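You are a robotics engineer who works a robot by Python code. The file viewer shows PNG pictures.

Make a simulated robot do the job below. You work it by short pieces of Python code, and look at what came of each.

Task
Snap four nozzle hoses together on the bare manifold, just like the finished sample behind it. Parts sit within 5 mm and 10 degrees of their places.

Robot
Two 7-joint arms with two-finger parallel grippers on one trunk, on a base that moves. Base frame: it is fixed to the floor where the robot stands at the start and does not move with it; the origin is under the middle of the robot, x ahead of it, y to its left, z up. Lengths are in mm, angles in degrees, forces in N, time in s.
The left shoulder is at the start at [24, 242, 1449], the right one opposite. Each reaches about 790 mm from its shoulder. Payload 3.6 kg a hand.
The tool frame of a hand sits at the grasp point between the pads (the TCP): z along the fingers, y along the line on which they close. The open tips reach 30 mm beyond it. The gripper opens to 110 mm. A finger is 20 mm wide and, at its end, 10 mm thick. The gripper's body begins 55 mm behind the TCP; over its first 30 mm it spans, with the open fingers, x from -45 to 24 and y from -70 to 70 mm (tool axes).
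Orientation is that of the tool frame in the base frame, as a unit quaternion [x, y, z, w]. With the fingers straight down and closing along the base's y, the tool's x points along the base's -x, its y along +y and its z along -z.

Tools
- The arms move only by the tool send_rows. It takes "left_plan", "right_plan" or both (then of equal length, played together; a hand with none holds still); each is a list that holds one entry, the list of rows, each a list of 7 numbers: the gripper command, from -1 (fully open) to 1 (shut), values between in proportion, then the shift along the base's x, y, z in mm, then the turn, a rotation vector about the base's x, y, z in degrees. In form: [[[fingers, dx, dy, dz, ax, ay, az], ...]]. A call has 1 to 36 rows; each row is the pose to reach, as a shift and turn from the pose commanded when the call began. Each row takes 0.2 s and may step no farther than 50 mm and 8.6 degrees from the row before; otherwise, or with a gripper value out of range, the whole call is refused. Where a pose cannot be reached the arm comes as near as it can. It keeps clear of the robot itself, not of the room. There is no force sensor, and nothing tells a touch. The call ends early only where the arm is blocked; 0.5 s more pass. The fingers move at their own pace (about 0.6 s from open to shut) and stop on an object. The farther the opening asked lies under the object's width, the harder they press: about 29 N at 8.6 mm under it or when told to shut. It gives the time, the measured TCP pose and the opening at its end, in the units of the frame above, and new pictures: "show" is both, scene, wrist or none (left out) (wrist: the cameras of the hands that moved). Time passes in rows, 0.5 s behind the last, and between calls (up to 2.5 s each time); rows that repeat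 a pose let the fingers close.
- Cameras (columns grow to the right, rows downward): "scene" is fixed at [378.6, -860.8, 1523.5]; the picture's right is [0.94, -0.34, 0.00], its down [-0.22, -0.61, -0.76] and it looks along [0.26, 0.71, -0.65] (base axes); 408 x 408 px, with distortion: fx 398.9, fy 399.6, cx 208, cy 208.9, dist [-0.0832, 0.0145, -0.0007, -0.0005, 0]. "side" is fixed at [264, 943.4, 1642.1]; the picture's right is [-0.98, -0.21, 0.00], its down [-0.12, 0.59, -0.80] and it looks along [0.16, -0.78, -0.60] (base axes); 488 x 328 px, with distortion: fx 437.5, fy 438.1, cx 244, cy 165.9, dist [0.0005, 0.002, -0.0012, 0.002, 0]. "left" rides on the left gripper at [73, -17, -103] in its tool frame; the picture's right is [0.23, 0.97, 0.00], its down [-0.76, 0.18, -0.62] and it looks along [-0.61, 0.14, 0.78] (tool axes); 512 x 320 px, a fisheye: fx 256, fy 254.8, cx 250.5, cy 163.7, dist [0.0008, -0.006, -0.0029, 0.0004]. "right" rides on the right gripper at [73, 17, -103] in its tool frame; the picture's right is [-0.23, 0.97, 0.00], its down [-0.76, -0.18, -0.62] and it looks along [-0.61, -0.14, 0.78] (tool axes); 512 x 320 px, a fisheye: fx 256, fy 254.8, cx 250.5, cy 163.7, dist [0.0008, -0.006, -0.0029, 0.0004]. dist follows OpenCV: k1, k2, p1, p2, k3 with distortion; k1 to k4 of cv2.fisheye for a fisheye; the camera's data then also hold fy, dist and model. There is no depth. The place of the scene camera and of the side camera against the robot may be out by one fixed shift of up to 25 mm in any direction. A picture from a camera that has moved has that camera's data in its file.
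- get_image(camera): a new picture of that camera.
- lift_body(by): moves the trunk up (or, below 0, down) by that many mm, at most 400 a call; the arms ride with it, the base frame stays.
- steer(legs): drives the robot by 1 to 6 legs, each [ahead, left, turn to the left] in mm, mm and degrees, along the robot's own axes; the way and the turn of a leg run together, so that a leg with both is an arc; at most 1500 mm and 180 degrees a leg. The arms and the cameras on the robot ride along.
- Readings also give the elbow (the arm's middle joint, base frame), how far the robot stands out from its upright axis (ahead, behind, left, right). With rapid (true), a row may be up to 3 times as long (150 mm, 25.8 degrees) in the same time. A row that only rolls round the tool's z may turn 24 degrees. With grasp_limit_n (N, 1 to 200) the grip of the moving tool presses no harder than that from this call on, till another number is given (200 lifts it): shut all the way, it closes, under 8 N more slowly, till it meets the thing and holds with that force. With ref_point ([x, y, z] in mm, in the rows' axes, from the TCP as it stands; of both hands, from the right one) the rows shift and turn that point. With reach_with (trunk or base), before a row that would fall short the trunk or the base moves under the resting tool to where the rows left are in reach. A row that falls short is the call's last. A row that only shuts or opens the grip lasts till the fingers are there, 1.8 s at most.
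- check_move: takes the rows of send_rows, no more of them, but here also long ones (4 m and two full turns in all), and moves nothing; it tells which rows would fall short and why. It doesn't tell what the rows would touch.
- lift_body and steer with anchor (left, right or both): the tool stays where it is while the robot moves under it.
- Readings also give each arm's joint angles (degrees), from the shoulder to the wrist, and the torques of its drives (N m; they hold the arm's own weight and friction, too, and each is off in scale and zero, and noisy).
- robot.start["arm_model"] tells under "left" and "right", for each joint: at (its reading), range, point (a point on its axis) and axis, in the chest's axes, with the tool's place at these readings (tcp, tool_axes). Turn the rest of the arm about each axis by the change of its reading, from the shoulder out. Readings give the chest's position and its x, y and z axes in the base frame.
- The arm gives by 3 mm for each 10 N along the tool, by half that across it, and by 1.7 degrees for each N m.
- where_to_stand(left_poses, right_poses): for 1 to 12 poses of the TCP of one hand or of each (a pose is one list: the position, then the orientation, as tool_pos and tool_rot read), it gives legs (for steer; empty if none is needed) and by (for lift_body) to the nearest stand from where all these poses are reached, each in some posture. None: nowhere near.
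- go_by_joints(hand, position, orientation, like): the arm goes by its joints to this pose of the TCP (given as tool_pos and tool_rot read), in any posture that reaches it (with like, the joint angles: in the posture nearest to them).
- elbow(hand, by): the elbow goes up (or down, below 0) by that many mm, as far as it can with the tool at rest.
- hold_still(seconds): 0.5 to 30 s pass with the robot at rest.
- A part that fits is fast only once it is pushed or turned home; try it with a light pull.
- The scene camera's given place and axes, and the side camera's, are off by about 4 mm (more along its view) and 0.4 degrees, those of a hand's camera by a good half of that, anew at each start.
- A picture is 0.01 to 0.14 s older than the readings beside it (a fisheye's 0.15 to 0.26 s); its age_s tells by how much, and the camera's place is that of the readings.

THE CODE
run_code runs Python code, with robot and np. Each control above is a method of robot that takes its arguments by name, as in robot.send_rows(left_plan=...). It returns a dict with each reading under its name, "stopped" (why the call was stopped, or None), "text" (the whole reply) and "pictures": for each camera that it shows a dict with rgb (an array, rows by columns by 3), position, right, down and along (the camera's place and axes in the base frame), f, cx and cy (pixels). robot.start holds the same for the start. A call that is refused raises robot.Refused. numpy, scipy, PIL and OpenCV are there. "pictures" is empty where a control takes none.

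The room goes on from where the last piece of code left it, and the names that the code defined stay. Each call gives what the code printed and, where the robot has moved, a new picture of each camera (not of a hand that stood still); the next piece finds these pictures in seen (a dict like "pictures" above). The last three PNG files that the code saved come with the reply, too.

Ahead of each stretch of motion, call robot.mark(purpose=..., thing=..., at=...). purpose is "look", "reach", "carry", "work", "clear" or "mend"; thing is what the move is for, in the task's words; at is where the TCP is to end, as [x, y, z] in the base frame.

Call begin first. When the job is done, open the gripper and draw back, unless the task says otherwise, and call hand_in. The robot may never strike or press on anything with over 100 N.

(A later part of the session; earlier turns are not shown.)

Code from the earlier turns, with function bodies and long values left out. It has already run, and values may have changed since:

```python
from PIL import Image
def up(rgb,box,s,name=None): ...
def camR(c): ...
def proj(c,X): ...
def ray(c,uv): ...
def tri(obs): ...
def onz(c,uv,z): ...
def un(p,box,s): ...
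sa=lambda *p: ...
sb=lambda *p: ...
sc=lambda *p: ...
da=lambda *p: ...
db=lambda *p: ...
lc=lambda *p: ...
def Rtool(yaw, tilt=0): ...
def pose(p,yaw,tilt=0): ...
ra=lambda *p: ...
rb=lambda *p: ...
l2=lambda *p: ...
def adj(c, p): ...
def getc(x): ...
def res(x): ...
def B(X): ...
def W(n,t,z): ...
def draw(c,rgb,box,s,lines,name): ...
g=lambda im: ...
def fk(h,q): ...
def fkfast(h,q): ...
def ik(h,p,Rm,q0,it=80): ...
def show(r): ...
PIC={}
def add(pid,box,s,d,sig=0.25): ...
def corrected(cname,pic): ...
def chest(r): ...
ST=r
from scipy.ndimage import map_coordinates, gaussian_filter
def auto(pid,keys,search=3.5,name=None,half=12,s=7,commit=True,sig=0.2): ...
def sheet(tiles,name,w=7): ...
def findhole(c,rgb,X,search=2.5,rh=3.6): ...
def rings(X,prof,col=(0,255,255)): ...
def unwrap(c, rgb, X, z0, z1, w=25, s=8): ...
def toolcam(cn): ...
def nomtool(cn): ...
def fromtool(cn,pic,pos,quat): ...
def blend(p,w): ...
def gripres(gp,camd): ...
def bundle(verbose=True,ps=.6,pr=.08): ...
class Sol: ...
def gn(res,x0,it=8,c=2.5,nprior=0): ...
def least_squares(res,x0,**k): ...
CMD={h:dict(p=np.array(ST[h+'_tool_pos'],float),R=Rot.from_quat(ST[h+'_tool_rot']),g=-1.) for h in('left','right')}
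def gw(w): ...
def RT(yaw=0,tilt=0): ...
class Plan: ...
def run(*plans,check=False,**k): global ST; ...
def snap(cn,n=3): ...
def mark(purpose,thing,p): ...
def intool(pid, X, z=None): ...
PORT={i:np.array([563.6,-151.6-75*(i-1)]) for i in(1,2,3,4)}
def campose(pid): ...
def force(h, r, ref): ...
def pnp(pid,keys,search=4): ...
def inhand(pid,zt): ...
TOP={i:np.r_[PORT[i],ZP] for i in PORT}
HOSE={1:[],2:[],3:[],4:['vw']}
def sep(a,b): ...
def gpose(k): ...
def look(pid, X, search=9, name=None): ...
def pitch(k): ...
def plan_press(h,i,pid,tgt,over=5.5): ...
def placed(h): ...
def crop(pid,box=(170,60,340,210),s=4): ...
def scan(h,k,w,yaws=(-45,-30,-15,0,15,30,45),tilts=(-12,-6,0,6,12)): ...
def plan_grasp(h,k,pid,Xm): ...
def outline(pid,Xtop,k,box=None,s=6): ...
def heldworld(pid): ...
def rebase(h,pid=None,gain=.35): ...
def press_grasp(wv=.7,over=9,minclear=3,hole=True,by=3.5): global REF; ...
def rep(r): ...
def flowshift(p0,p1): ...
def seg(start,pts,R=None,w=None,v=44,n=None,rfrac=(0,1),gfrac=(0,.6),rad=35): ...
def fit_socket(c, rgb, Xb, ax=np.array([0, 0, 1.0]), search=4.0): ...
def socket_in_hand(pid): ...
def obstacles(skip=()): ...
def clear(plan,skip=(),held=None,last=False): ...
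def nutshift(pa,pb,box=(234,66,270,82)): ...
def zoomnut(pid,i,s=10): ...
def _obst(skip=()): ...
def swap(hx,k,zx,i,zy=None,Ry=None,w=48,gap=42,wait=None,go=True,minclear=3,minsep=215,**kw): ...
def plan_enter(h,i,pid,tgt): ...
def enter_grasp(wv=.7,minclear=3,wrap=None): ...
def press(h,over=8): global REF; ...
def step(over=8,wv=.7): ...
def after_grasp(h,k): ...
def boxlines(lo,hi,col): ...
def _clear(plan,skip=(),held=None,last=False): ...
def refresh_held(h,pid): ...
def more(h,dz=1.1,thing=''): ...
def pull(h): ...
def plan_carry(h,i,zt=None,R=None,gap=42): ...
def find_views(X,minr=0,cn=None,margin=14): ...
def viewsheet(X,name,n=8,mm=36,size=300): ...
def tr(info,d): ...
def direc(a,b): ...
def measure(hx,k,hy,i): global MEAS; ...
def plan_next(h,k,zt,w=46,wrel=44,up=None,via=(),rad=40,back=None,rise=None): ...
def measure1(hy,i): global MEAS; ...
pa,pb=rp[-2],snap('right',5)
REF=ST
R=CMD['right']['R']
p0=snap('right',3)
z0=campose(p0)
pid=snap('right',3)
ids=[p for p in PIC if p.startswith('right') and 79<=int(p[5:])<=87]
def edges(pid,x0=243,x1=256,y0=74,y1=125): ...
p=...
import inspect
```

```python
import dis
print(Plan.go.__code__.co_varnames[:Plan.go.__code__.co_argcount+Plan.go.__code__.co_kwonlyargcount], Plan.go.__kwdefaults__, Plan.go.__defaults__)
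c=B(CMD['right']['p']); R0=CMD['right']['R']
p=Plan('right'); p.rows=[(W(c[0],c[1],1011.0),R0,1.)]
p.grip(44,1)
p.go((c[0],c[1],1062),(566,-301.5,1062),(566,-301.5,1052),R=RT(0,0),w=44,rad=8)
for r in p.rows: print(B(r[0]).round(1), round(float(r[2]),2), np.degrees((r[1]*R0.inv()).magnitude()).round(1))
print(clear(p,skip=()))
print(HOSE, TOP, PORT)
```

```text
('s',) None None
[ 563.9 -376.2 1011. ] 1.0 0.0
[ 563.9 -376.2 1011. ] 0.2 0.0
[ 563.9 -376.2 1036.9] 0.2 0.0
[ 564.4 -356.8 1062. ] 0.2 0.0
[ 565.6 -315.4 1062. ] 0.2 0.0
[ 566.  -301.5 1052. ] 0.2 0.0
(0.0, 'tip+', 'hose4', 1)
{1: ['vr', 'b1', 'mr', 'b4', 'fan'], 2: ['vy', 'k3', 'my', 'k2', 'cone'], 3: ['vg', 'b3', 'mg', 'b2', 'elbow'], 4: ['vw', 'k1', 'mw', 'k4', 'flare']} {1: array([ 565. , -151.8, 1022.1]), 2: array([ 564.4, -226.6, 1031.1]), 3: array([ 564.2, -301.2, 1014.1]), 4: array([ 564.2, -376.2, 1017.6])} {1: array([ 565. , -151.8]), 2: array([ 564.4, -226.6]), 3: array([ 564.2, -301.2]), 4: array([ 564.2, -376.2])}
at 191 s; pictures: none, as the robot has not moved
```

```python
c=B(CMD['right']['p']); R0=CMD['right']['R']; g=gw(44)
p=Plan('right'); p.rows=[(W(c[0],c[1],1011.0),R0,1.),(W(c[0],c[1],1011.0),R0,g),(W(c[0],c[1],1035),R0,g),(W(c[0],c[1],1058),R0,g)]
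mark('clear','flare nozzle on hose 4',p); run(p)
p=Plan('right'); p.rows=[(W(564.5,-355,1064),R0,g),(W(565.5,-320,1064),R0,g),(W(566,-301.5,1056),R0,g)]
mark('reach','elbow nozzle on hose 3, for a light test pull',p); run(p)
pid=snap('right',2); print(campose(pid))
print(B(np.array(ST['right_tool_pos'])))
```

```text
t 192.8 stopped None
  left [ 437.8   30.7 1086.1] off [-2.2  0.7  1.1] rot [-0.2  0.1 -0.1] w 110.2 q [  94   77  -89  137  125 -110   95]
  right [ 563.  -377.5 1058.4] off [-0.9 -1.3  0.4] rot [ 0.1 -0.1 -0.4] w 43.8 q [  89   30  -89  104  120 -109  109]
t 193.9 stopped None
  left [ 438.    30.6 1086.3] off [-2.   0.6  1.3] rot [-0.1  0.1 -0.1] w 110.2 q [  94   77  -89  137  126 -110   96]
  right [ 566.3 -302.4 1055.4] off [ 0.3 -0.9 -0.6] rot [-0.  -0.  -0.4] w 43.8 q [  90   17  -89   95  120 -109  113]
[ 566.45 -301.54 1055.3 ]
[ 566.33 -302.39 1055.4 ]
at 194 s; pictures: scene, right, side
```

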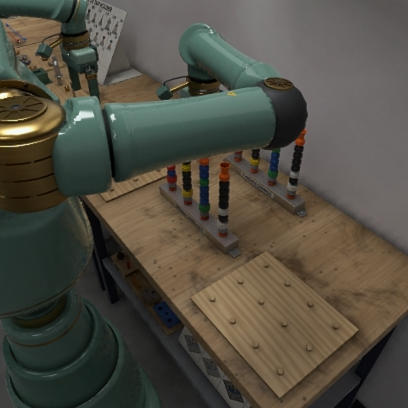

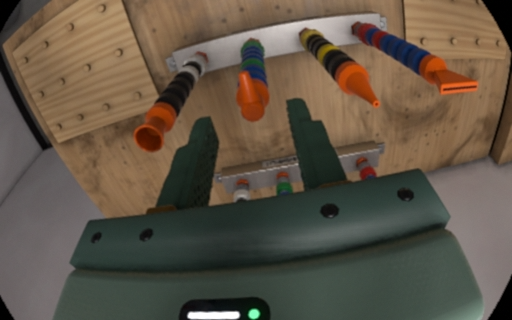

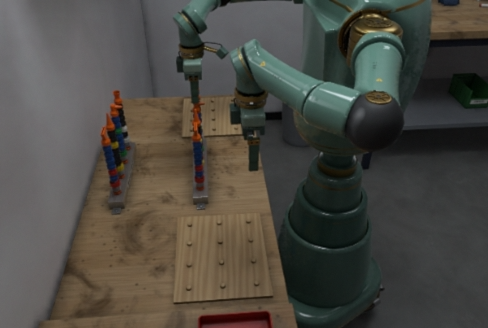

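```python
p=Plan('right'); p.rows=[(W(565.5,-301.2,1035),R0,g),(W(565.5,-301.2,1018),R0,g),(W(565.5,-301.2,1014.5),R0,g)]
mark('reach','elbow nozzle on hose 3, for a light test pull',p); run(p)
REF=ST; pidA=snap('right',2); print(campose(pidA))
```

```text
t 194.7 stopped None
  left [ 437.8   30.9 1086.2] off [-2.2  0.9  1.2] rot [-0.2  0.  -0.1] w 110.2 q [  94   77  -89  137  126 -110   96]
  right [ 564.1 -302.5 1013.7] off [-1.4 -1.3 -0.8] rot [ 0.1 -0.1 -0.4] w 43.8 q [  84   17  -91   94  113 -105  111]
[ 564.74 -301.63 1013.82]
at 195 s; pictures: scene, right, side
```

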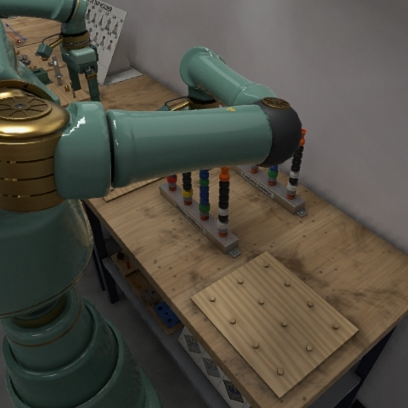

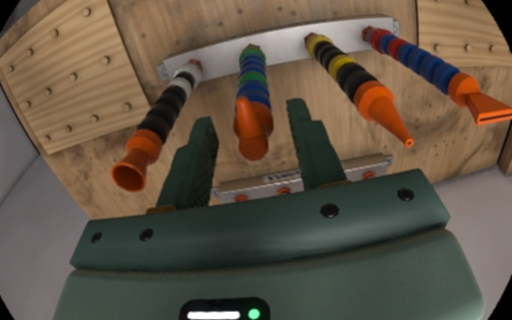

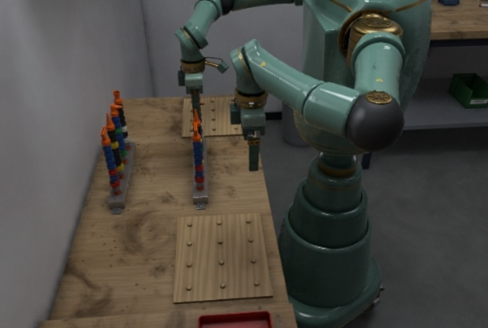

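```python
p=Plan('right'); p.rows=[(CMD['right']['p'].copy(),R0,1.)]
mark('work','elbow nozzle on hose 3: light pull to test the snap',p); run(p)
pidB=snap('right',2); print(campose(pidB), flowshift(pidA,pidB), force('right',ST,REF))
REF2=ST
```

```text
t 195.3 stopped None
  left [ 437.8   31.1 1086.1] off [-2.2  1.1  1.1] rot [-0.2  0.1 -0.1] w 110.2 q [  94   77  -89  137  126 -110   96]
  right [ 564.4 -302.2 1014.2] off [-1.1 -1.  -0.3] rot [ 0.1 -0.1 -0.4] w 23.1 q [  84   17  -90   94  113 -105  111]
Traceback (most recent call last):
  File "code112", line 3, in <module>
    pidB=snap('right',2); print(campose(pidB), flowshift(pidA,pidB), force('right',ST,REF))
                                               ~~~~~~~~~^^^^^^^^^^^
  File "code43", line 3, in flowshift
    cn=PIC[p0][0]; c=corrected(*PIC[p0]); A,Bm=[cv2.cvtColor(g(PIC[p][1]['rgb']),cv2.COLOR_RGB2GRAY) for p in(p0,p1)]
                                                             ~^^^^^^^^^^^^^^^^^^
TypeError: 'float' object is not callable
at 195 s; pictures: scene, right, side
```

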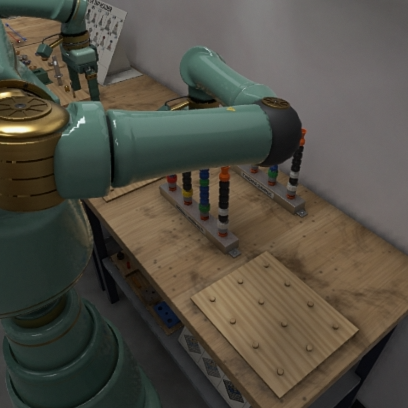

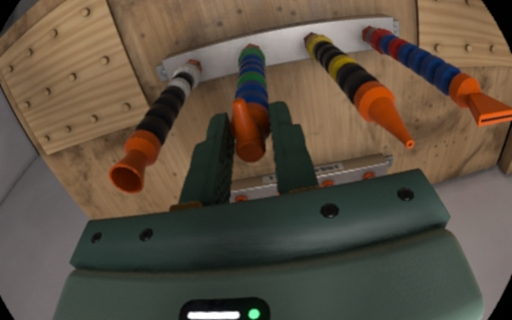

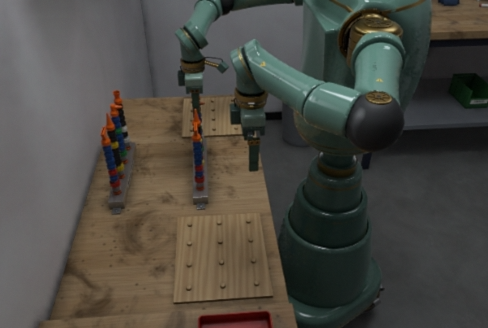

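```python
G44=gw(44)
def g(im): return (255*(np.asarray(im)/255.)**0.65).astype(np.uint8)
print(campose(pidA),campose(pidB), flowshift(pidA,pidB), force('right',ST,REF))
REF2=ST
more('right',2.0,'elbow nozzle on hose 3')
print(force('right',ST,REF2))
```

```text
[ 564.74 -301.63 1013.82] [ 564.98 -301.33 1014.32] (array([ 1.18,  0.88, -1.58]), 150) [-0.5  1.2  1.9]
t 195.8 stopped None
  left [ 438.2   31.  1085.9] off [-1.8  1.   0.9] rot [-0.2  0.1 -0.1] w 110.2 q [  94   77  -89  137  126 -110   96]
  right [ 564.3 -302.4 1014.2] off [-1.2 -1.2 -2.3] rot [ 0.1 -0.  -0.4] w 23.1 q [  84   17  -90   94  114 -105  111]
cmd 1016.5 [ 564.98 -301.33 1014.32] [ 565.45 -302.7  1014.44] (array([-0.09, -0.29, -0.09]), 150) [-0.1  2.8 -2.7]
[ 0.3  1.6 -4.6]
at 196 s; pictures: scene, side
```

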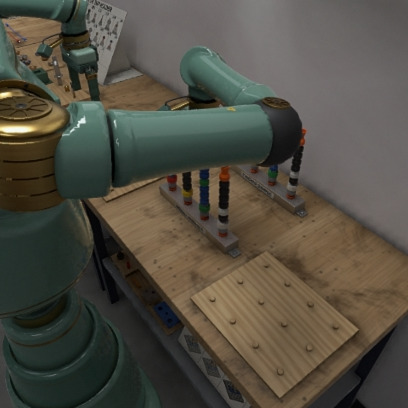

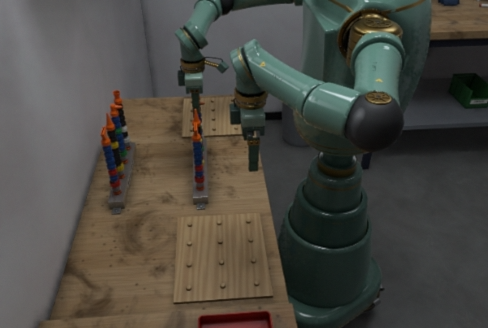

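```python
more('right',0.9,'elbow nozzle on hose 3')
print(force('right',ST,REF2))
```

```text
t 196.7 stopped None
  left [ 438.7   31.4 1087.2] off [-1.3  1.4  2.2] rot [-0.2  0.1 -0.1] w 110.2 q [  94   77  -89  137  126 -110   96]
  right [ 564.9 -302.7 1014.3] off [-0.6 -1.5 -3.1] rot [-0.  -0.1 -0.4] w 23.1 q [  85   17  -91   94  114 -106  111]
cmd 1017.4 [ 565.45 -302.7  1014.44] [ 565.74 -302.67 1014.52] (array([0.52, 0.47, 0.25]), 150) [  1.3   3.9 -11.4]
[  1.8   2.7 -13.3]
at 197 s; pictures: scene, side
```

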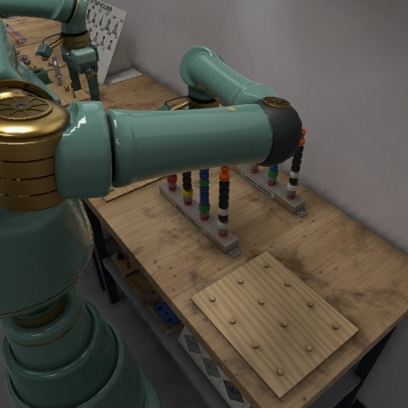

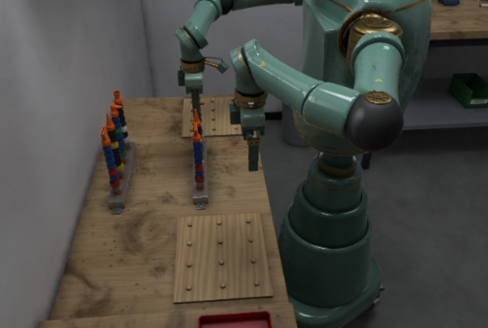

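```python
c=B(CMD['right']['p'])
p=Plan('right'); p.rows=[(W(c[0],c[1],1013.8),R0,1.),(W(c[0],c[1],1013.8),R0,G44),(W(c[0],c[1],1035),R0,G44),(W(c[0],c[1],1060),R0,G44)]
mark('clear','elbow nozzle on hose 3',p); run(p)
p=Plan('right'); p.go((566,-285,1078),(566,-165,1078),(566,-151.5,1068),R=RT(90,0),w=44,rad=15)
for r in p.rows: print(B(r[0]).round(1), round(float(r[2]),2), np.degrees((r[1]*R0.inv()).magnitude()).round(1))
print(clear(p,skip=()))
run(p,check=True)
```

```text
t 198.0 stopped None
  left [ 437.5   31.9 1085.5] off [-2.5  1.9  0.5] rot [-0.2  0.1 -0.1] w 110.2 q [  94   77  -89  137  126 -110   96]
  right [ 565.2 -301.  1057.8] off [-0.3  0.2 -2.2] rot [ 0.1 -0.  -0.2] w 43.9 q [  90   17  -89   95  120 -110  113]
[ 565.5 -299.8 1061.6] 0.2 1.2
[ 565.7 -295.4 1066.4] 0.2 4.9
[ 565.9 -287.5 1073.6] 0.2 11.0
[ 566.  -274.5 1077.8] 0.2 18.8
[ 566.  -260.8 1078. ] 0.2 26.6
[ 566. -247. 1078.] 0.2 34.4
[ 566.  -233.2 1078. ] 0.2 42.2
[ 566.  -219.5 1078. ] 0.2 50.0
[ 566.  -205.7 1078. ] 0.2 57.8
[ 566.  -191.9 1078. ] 0.2 65.6
[ 566.  -178.2 1078. ] 0.2 73.4
[ 566.  -166.1 1076.5] 0.2 80.3
[ 566.  -157.8 1072.7] 0.2 85.5
[ 566.  -153.5 1069.4] 0.2 88.6
[ 566.  -151.7 1068.2] 0.2 89.9
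[ 566.  -151.5 1068. ] 0.2 90.0
(15.8, 'tip+', 'hose2', 4)
16 every row is in reach
at 198 s; pictures: scene, right, side
```

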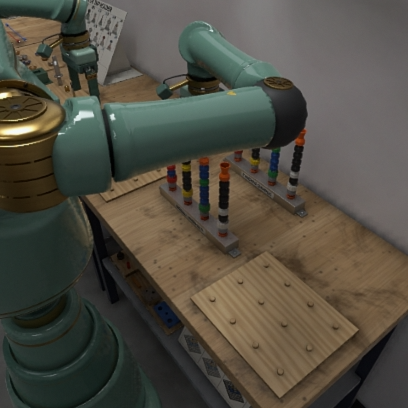

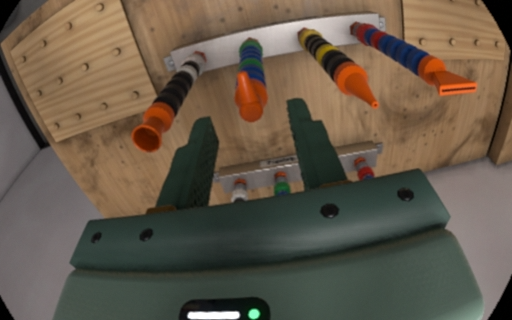

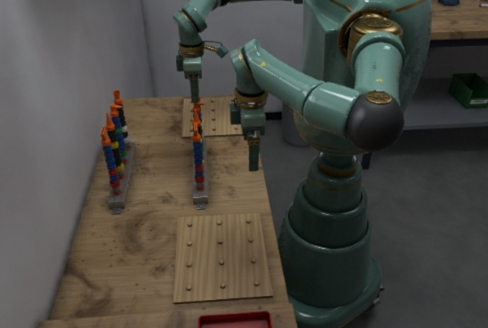

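```python
p=Plan('right'); p.go((566,-285,1078),(565.5,-151.5,1078),(565.5,-151.5,1045),R=RT(90,0),w=44,rad=15,gfrac=0.5)
for r in p.rows: print(B(r[0]).round(1), round(float(r[2]),2), np.degrees((r[1]*R0.inv()).magnitude()).round(1))
print(clear(p,skip=()))
```

```text
Traceback (most recent call last):
  File "code116", line 1, in <module>
    p=Plan('right'); p.go((566,-285,1078),(565.5,-151.5,1078),(565.5,-151.5,1045),R=RT(90,0),w=44,rad=15,gfrac=0.5)
                     ~~~~^^^^^^^^^^^^^^^^^^^^^^^^^^^^^^^^^^^^^^^^^^^^^^^^^^^^^^^^^^^^^^^^^^^^^^^^^^^^^^^^^^^^^^^^^^
  File "code21", line 27, in go
    def go(s,*pts,**k): s.rows+=seg(s.last(),list(pts),**k); return s
                                ~~~^^^^^^^^^^^^^^^^^^^^^^^^
  File "code47", line 22, in seg
    fr=np.clip((sk-rfrac[0])/(rfrac[1]-rfrac[0]),0,1); fg=np.clip(((k+1)/n-gfrac[0])/(gfrac[1]-gfrac[0]),0,1)
                                                                           ~~~~~^^^
TypeError: 'float' object is not subscriptable
at 198 s; pictures: none, as the robot has not moved
```

```python
p=Plan('right'); p.go((566,-285,1078),(565.5,-151.5,1078),(565.5,-151.5,1045),R=RT(90,0),w=44,rad=15,rfrac=(0,0.85))
for r in p.rows: print(B(r[0]).round(1), round(float(r[2]),2), np.degrees((r[1]*R0.inv()).magnitude()).round(1))
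print(clear(p,skip=()))
```

```text
[ 565.5 -299.9 1061.5] 0.2 1.1
[ 565.7 -295.9 1065.8] 0.2 4.5
[ 565.8 -288.9 1072.7] 0.2 10.2
[ 566.  -276.2 1077.5] 0.2 18.1
[ 565.9 -262.1 1078. ] 0.2 26.3
[ 565.9 -248.  1078. ] 0.2 34.4
[ 565.8 -233.9 1078. ] 0.2 42.6
[ 565.8 -219.7 1078. ] 0.2 50.7
[ 565.7 -205.6 1078. ] 0.2 58.9
[ 565.6 -191.5 1078. ] 0.2 67.1
[ 565.6 -177.3 1078. ] 0.2 75.2
[ 565.5 -163.2 1077.8] 0.2 83.4
[ 565.5 -152.8 1070.5] 0.2 90.0
[ 565.5 -151.5 1059.5] 0.2 90.0
[ 565.5 -151.5 1051.6] 0.2 90.0
[ 565.5 -151.5 1047. ] 0.2 90.0
[ 565.5 -151.5 1045.2] 0.2 90.0
[ 565.5 -151.5 1045. ] 0.2 90.0
(7.6, 'tip+', 'hose1', 18)
at 198 s; pictures: none, as the robot has not moved
```

```python
mark('reach','flat nozzle on hose 1, for a light test pull',p); run(p)
pid=snap('right',2); print(campose(pid))
```

```text
t 201.7 stopped None
  left [ 437.6   31.8 1085.6] off [-2.4  1.8  0.6] rot [-0.2  0.1 -0.1] w 110.2 q [  93   77  -89  137  125 -110   95]
  right [ 565.6 -151.8 1045. ] off [ 0.1 -0.3  0. ] rot [-0.1 -0.1 -0.3] w 43.9 q [  78  -12  -75   65  110 -123   27]
[ 565.79 -151.5  1044.8 ]
at 202 s; pictures: scene, right, side
```

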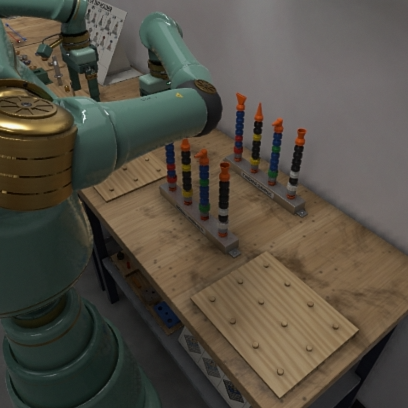

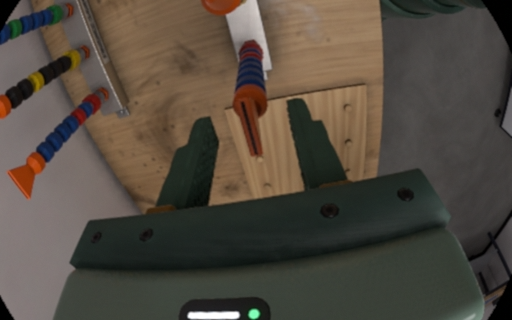

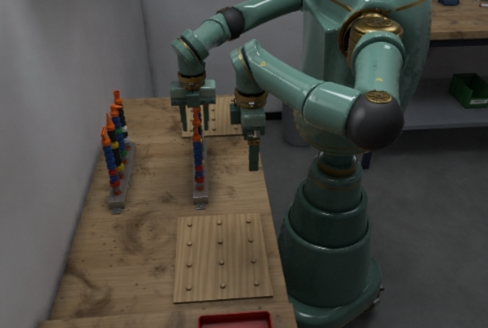

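```python
R9=CMD['right']['R']
p=Plan('right'); p.rows=[(W(565.4,-151.5,1028),R9,G44),(W(565.4,-151.5,1016.5),R9,G44),(W(565.4,-151.5,1014),R9,G44)]
mark('reach','flat nozzle on hose 1, for a light test pull',p); run(p)
REF=ST; pidA=snap('right',2); print(campose(pidA))
p=Plan('right'); p.rows=[(CMD['right']['p'].copy(),R9,1.)]
mark('work','flat nozzle on hose 1: light pull to test the snap',p); run(p)
pidB=snap('right',3); print(campose(pidB), flowshift(pidA,pidB), force('right',ST,REF))
REF2=ST
```

```text
t 202.6 stopped None
  left [ 437.6   32.  1085.7] off [-2.4  2.   0.7] rot [-0.2  0.  -0.1] w 110.2 q [  93   77  -89  137  125 -110   95]
  right [ 565.5 -153.  1014.3] off [ 0.1 -1.5  0.3] rot [-0.1 -0.1 -0.3] w 43.9 q [  74  -12  -76   64  105 -120   23]
[ 565.83 -153.08 1014.35]
t 203.2 stopped None
  left [ 437.4   31.9 1085.7] off [-2.6  1.9  0.7] rot [-0.2  0.  -0.1] w 110.2 q [  93   77  -89  137  125 -110   95]
  right [ 565.6 -152.5 1014. ] off [ 0.2 -1.   0. ] rot [-0.1 -0.1 -0.3] w 22.8 q [  74  -12  -76   64  105 -120   23]
[ 566.59 -152.48 1013.8 ] (array([ 0.26,  0.51, -0.73]), 82) [-2.6 -3.2  1.6]
at 203 s; pictures: scene, right, side
```

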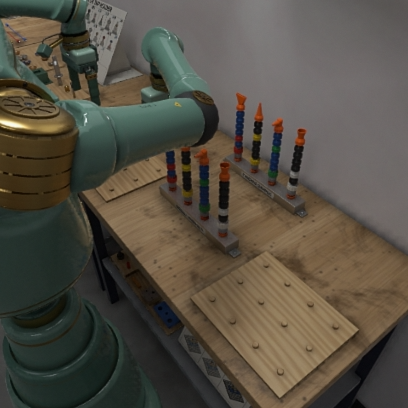

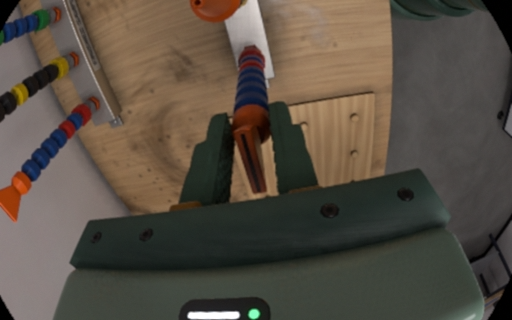

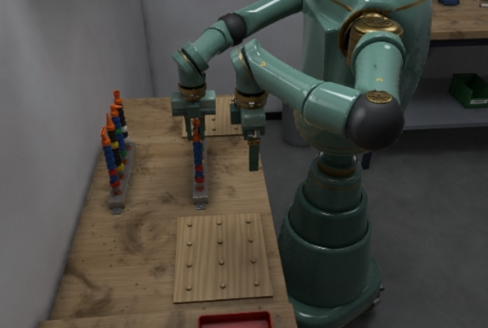

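```python
more('right',2.2,'flat nozzle on hose 1')
print(force('right',ST,REF2))
```

```text
t 204.0 stopped None
  left [ 437.9   32.  1085.6] off [-2.1  2.   0.6] rot [-0.2  0.1 -0.1] w 110.2 q [  93   77  -89  137  125 -110   95]
  right [ 565.4 -152.6 1014.1] off [-0.  -1.1 -2.1] rot [-0.1 -0.1 -0.3] w 22.8 q [  74  -12  -76   64  105 -120   24]
cmd 1016.2 [ 566.59 -152.48 1013.8 ] [ 566.35 -152.56 1013.9 ] (array([0.07, 0.24, 0.02]), 83) [-0.5 -0.5 -4.1]
[ 2.1  2.7 -5.7]
at 204 s; pictures: scene, side
```

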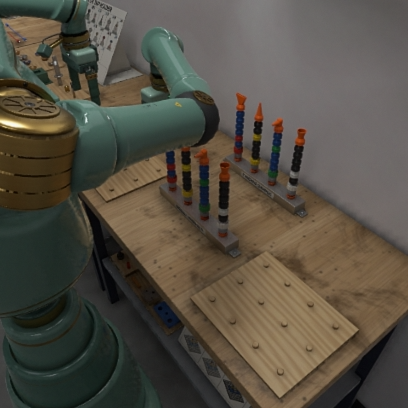

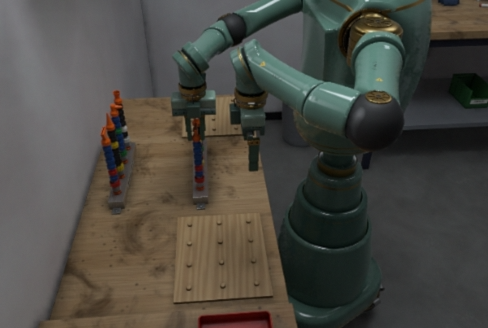

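```python
c=B(CMD['right']['p'])
p=Plan('right'); p.rows=[(W(c[0],c[1],1013.6),R9,1.),(W(c[0],c[1],1013.6),R9,G44),(W(c[0],c[1],1032),R9,G44),(W(c[0],c[1],1060),R9,G44)]
p.go((c[0]-5,c[1],1088),(440,-290,1100),R=RT(20,0),w=110,rad=20,rfrac=(0.1,1))
for r in p.rows: print(B(r[0]).round(1), round(float(r[2]),2), np.degrees((r[1]*R9.inv()).magnitude()).round(1))
q=Plan('right'); q.rows=p.rows[4:]
print([ (clear(p,skip=('hose1',)))])
run(p,check=True)
```

```text
[ 565.4 -151.5 1013.6] 1.0 0.0
[ 565.4 -151.5 1013.6] 0.2 0.0
[ 565.4 -151.5 1032. ] 0.2 0.0
[ 565.4 -151.5 1060. ] 0.2 0.0
[ 564.8 -151.5 1063.6] 0.06 0.0
[ 562.8 -151.5 1074.4] -0.09 0.0
[ 554.1 -159.  1087.4] -0.23 4.6
[ 540.6 -174.2 1090. ] -0.37 12.3
[ 527.2 -189.7 1091.3] -0.51 20.0
[ 513.7 -205.2 1092.7] -0.66 27.7
[ 500.3 -220.7 1094. ] -0.8 35.5
[ 486.8 -236.1 1095.3] -0.94 43.2
[ 473.4 -251.6 1096.7] -1.0 50.9
[ 460.3 -266.7 1098. ] -1.0 58.4
[ 449.7 -278.8 1099. ] -1.0 64.4
[ 443.1 -286.5 1099.7] -1.0 68.2
[ 440.3 -289.6 1100. ] -1.0 69.8
[ 440. -290. 1100.] -1.0 70.0
[(0.0, 'tip+', 'hose1', 1)]
18 every row is in reach
at 204 s; pictures: scene, side
```

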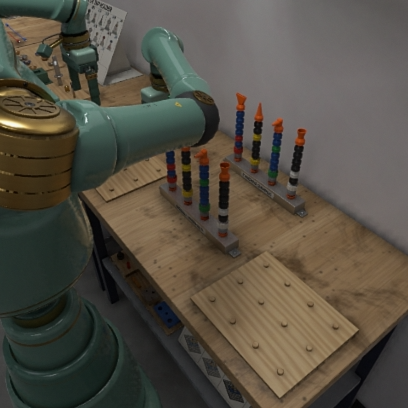

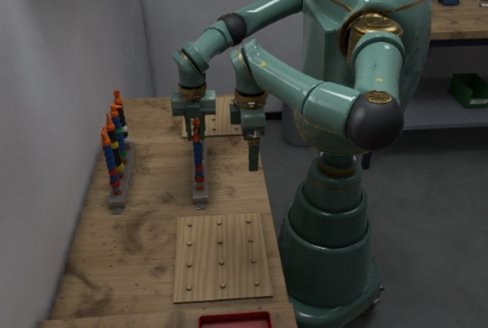

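```python
rows=list(p.rows); rows[3]=(W(c[0],c[1],1055),R9,G44); del rows[4]
p.rows=rows
mark('clear','flat nozzle on hose 1; hands clear',p); run(p)
from PIL import Image
ims=[]
for cam in ('right','left','scene','side'):
    r=robot.get_image(camera=cam); im=r['pictures'][cam]['rgb']; ims.append(im)
Image.fromarray(g(ims[0])).resize((1280,800),Image.LANCZOS).save('fin_right.png')
Image.fromarray(g(ims[2])[70:280,130:340]).resize((945,945),Image.LANCZOS).save('fin_scene.png')
Image.fromarray(g(ims[1])).resize((1280,800),Image.LANCZOS).save('fin_left.png')
```

```text
t 208.1 stopped None
  left [ 437.6   31.6 1085.7] off [-2.4  1.6  0.7] rot [-0.2  0.1 -0.1] w 110.2 q [  94   77  -89  137  125 -110   95]
  right [ 440.  -289.9 1099.1] off [-0.   0.1 -0.9] rot [-0.1  0.2 -0.2] w 109.9 q [  97   17  -90  120  127 -108  118]
at 208 s; pictures: scene, right, side, fin_right.png, fin_scene.png, fin_left.png
```

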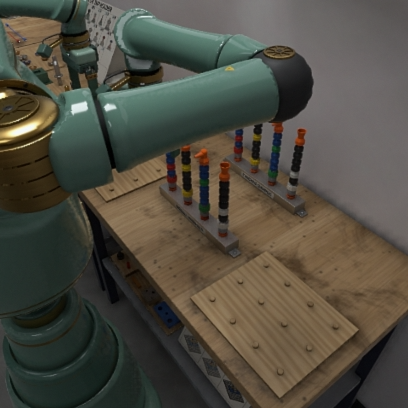

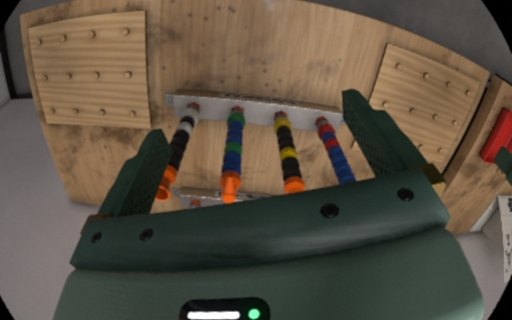

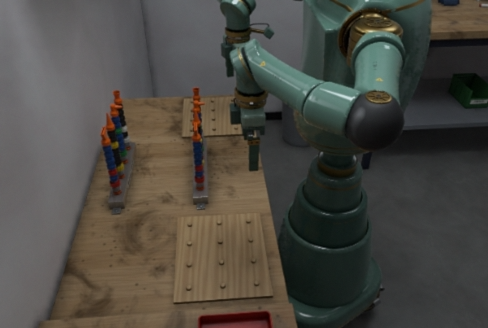

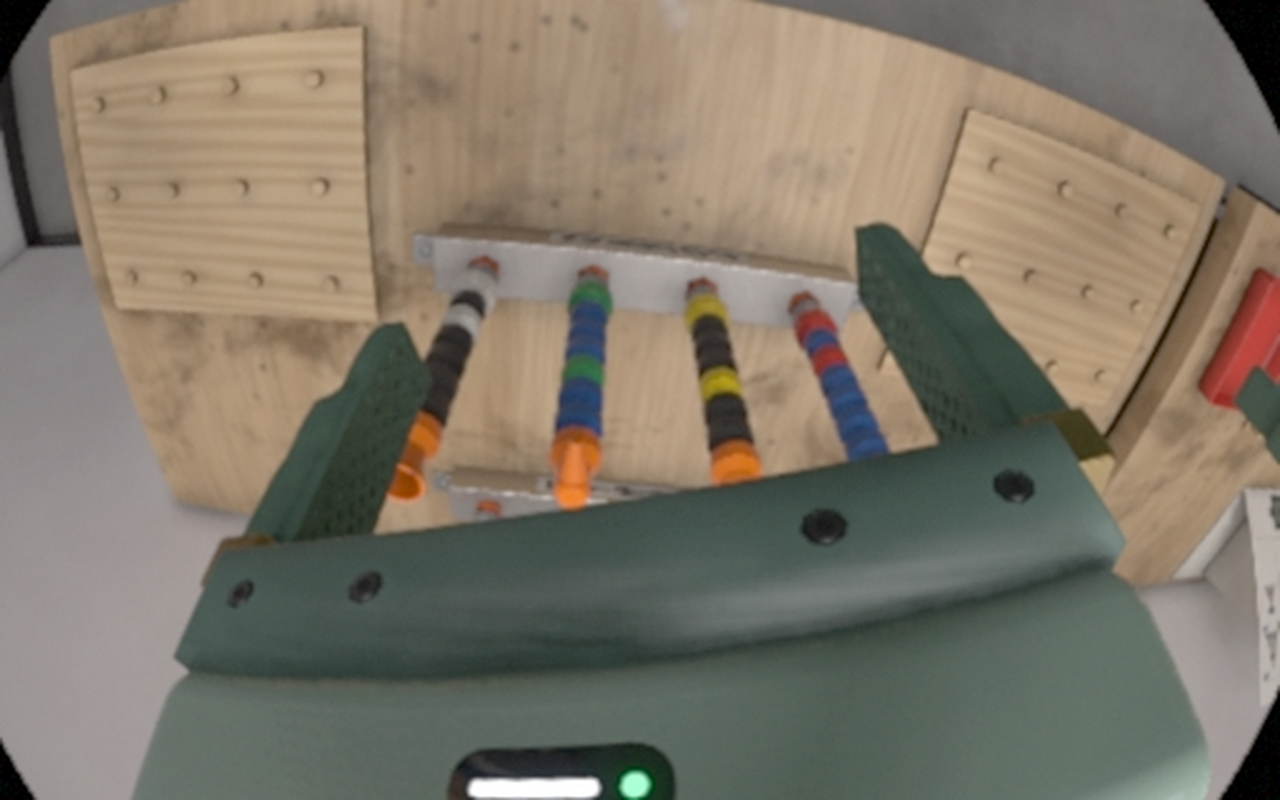

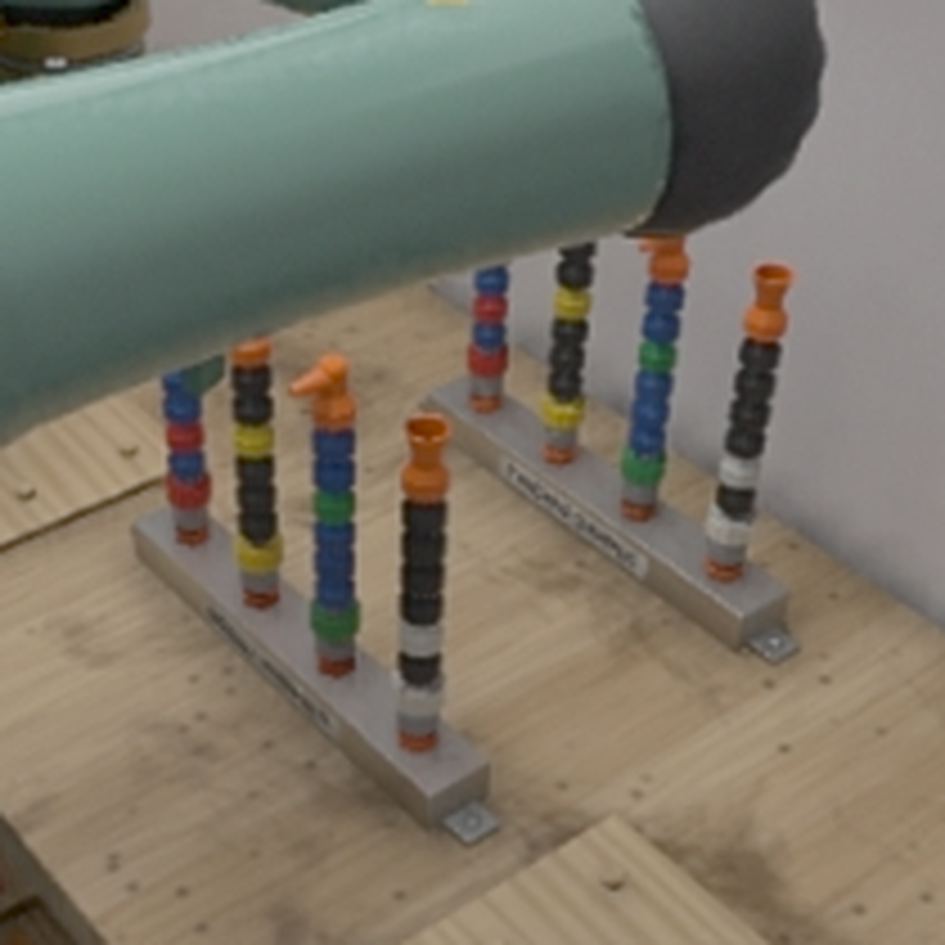

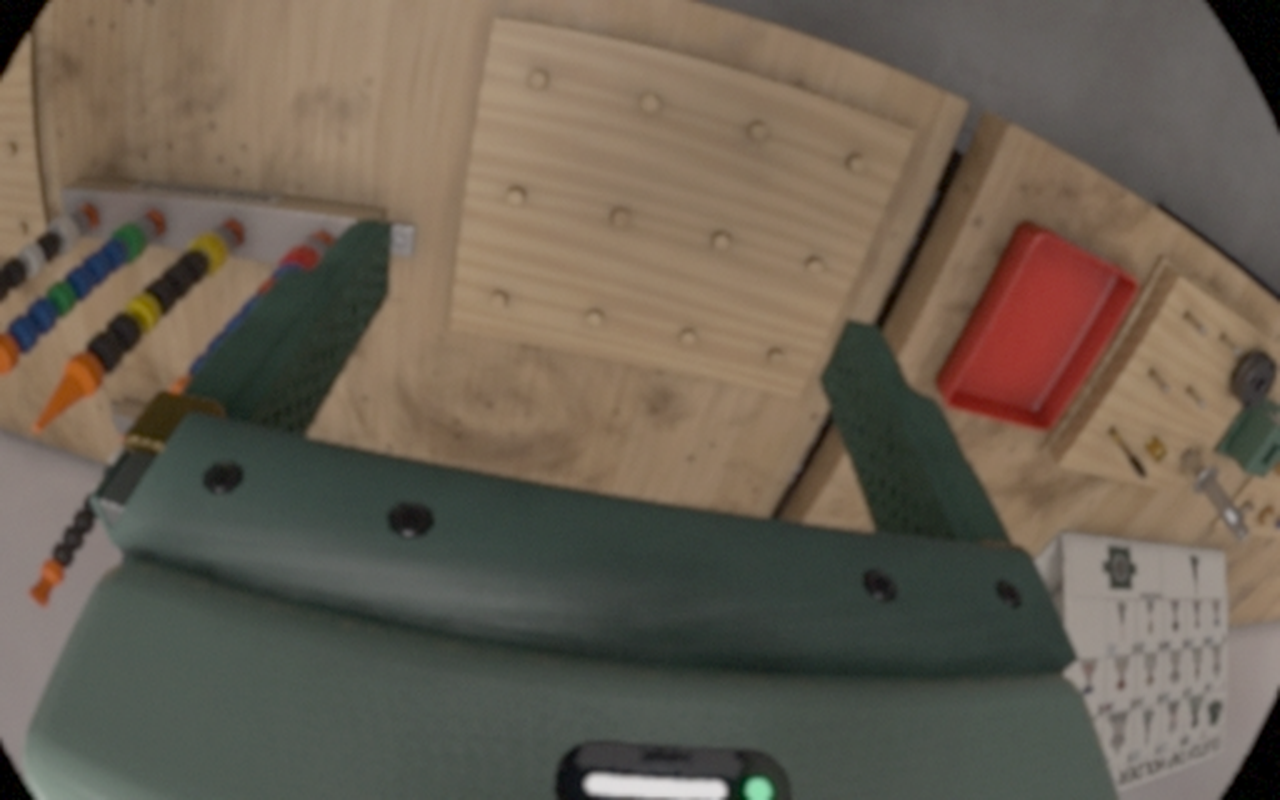

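Request:
hand_in()

```text
Handed in.
```

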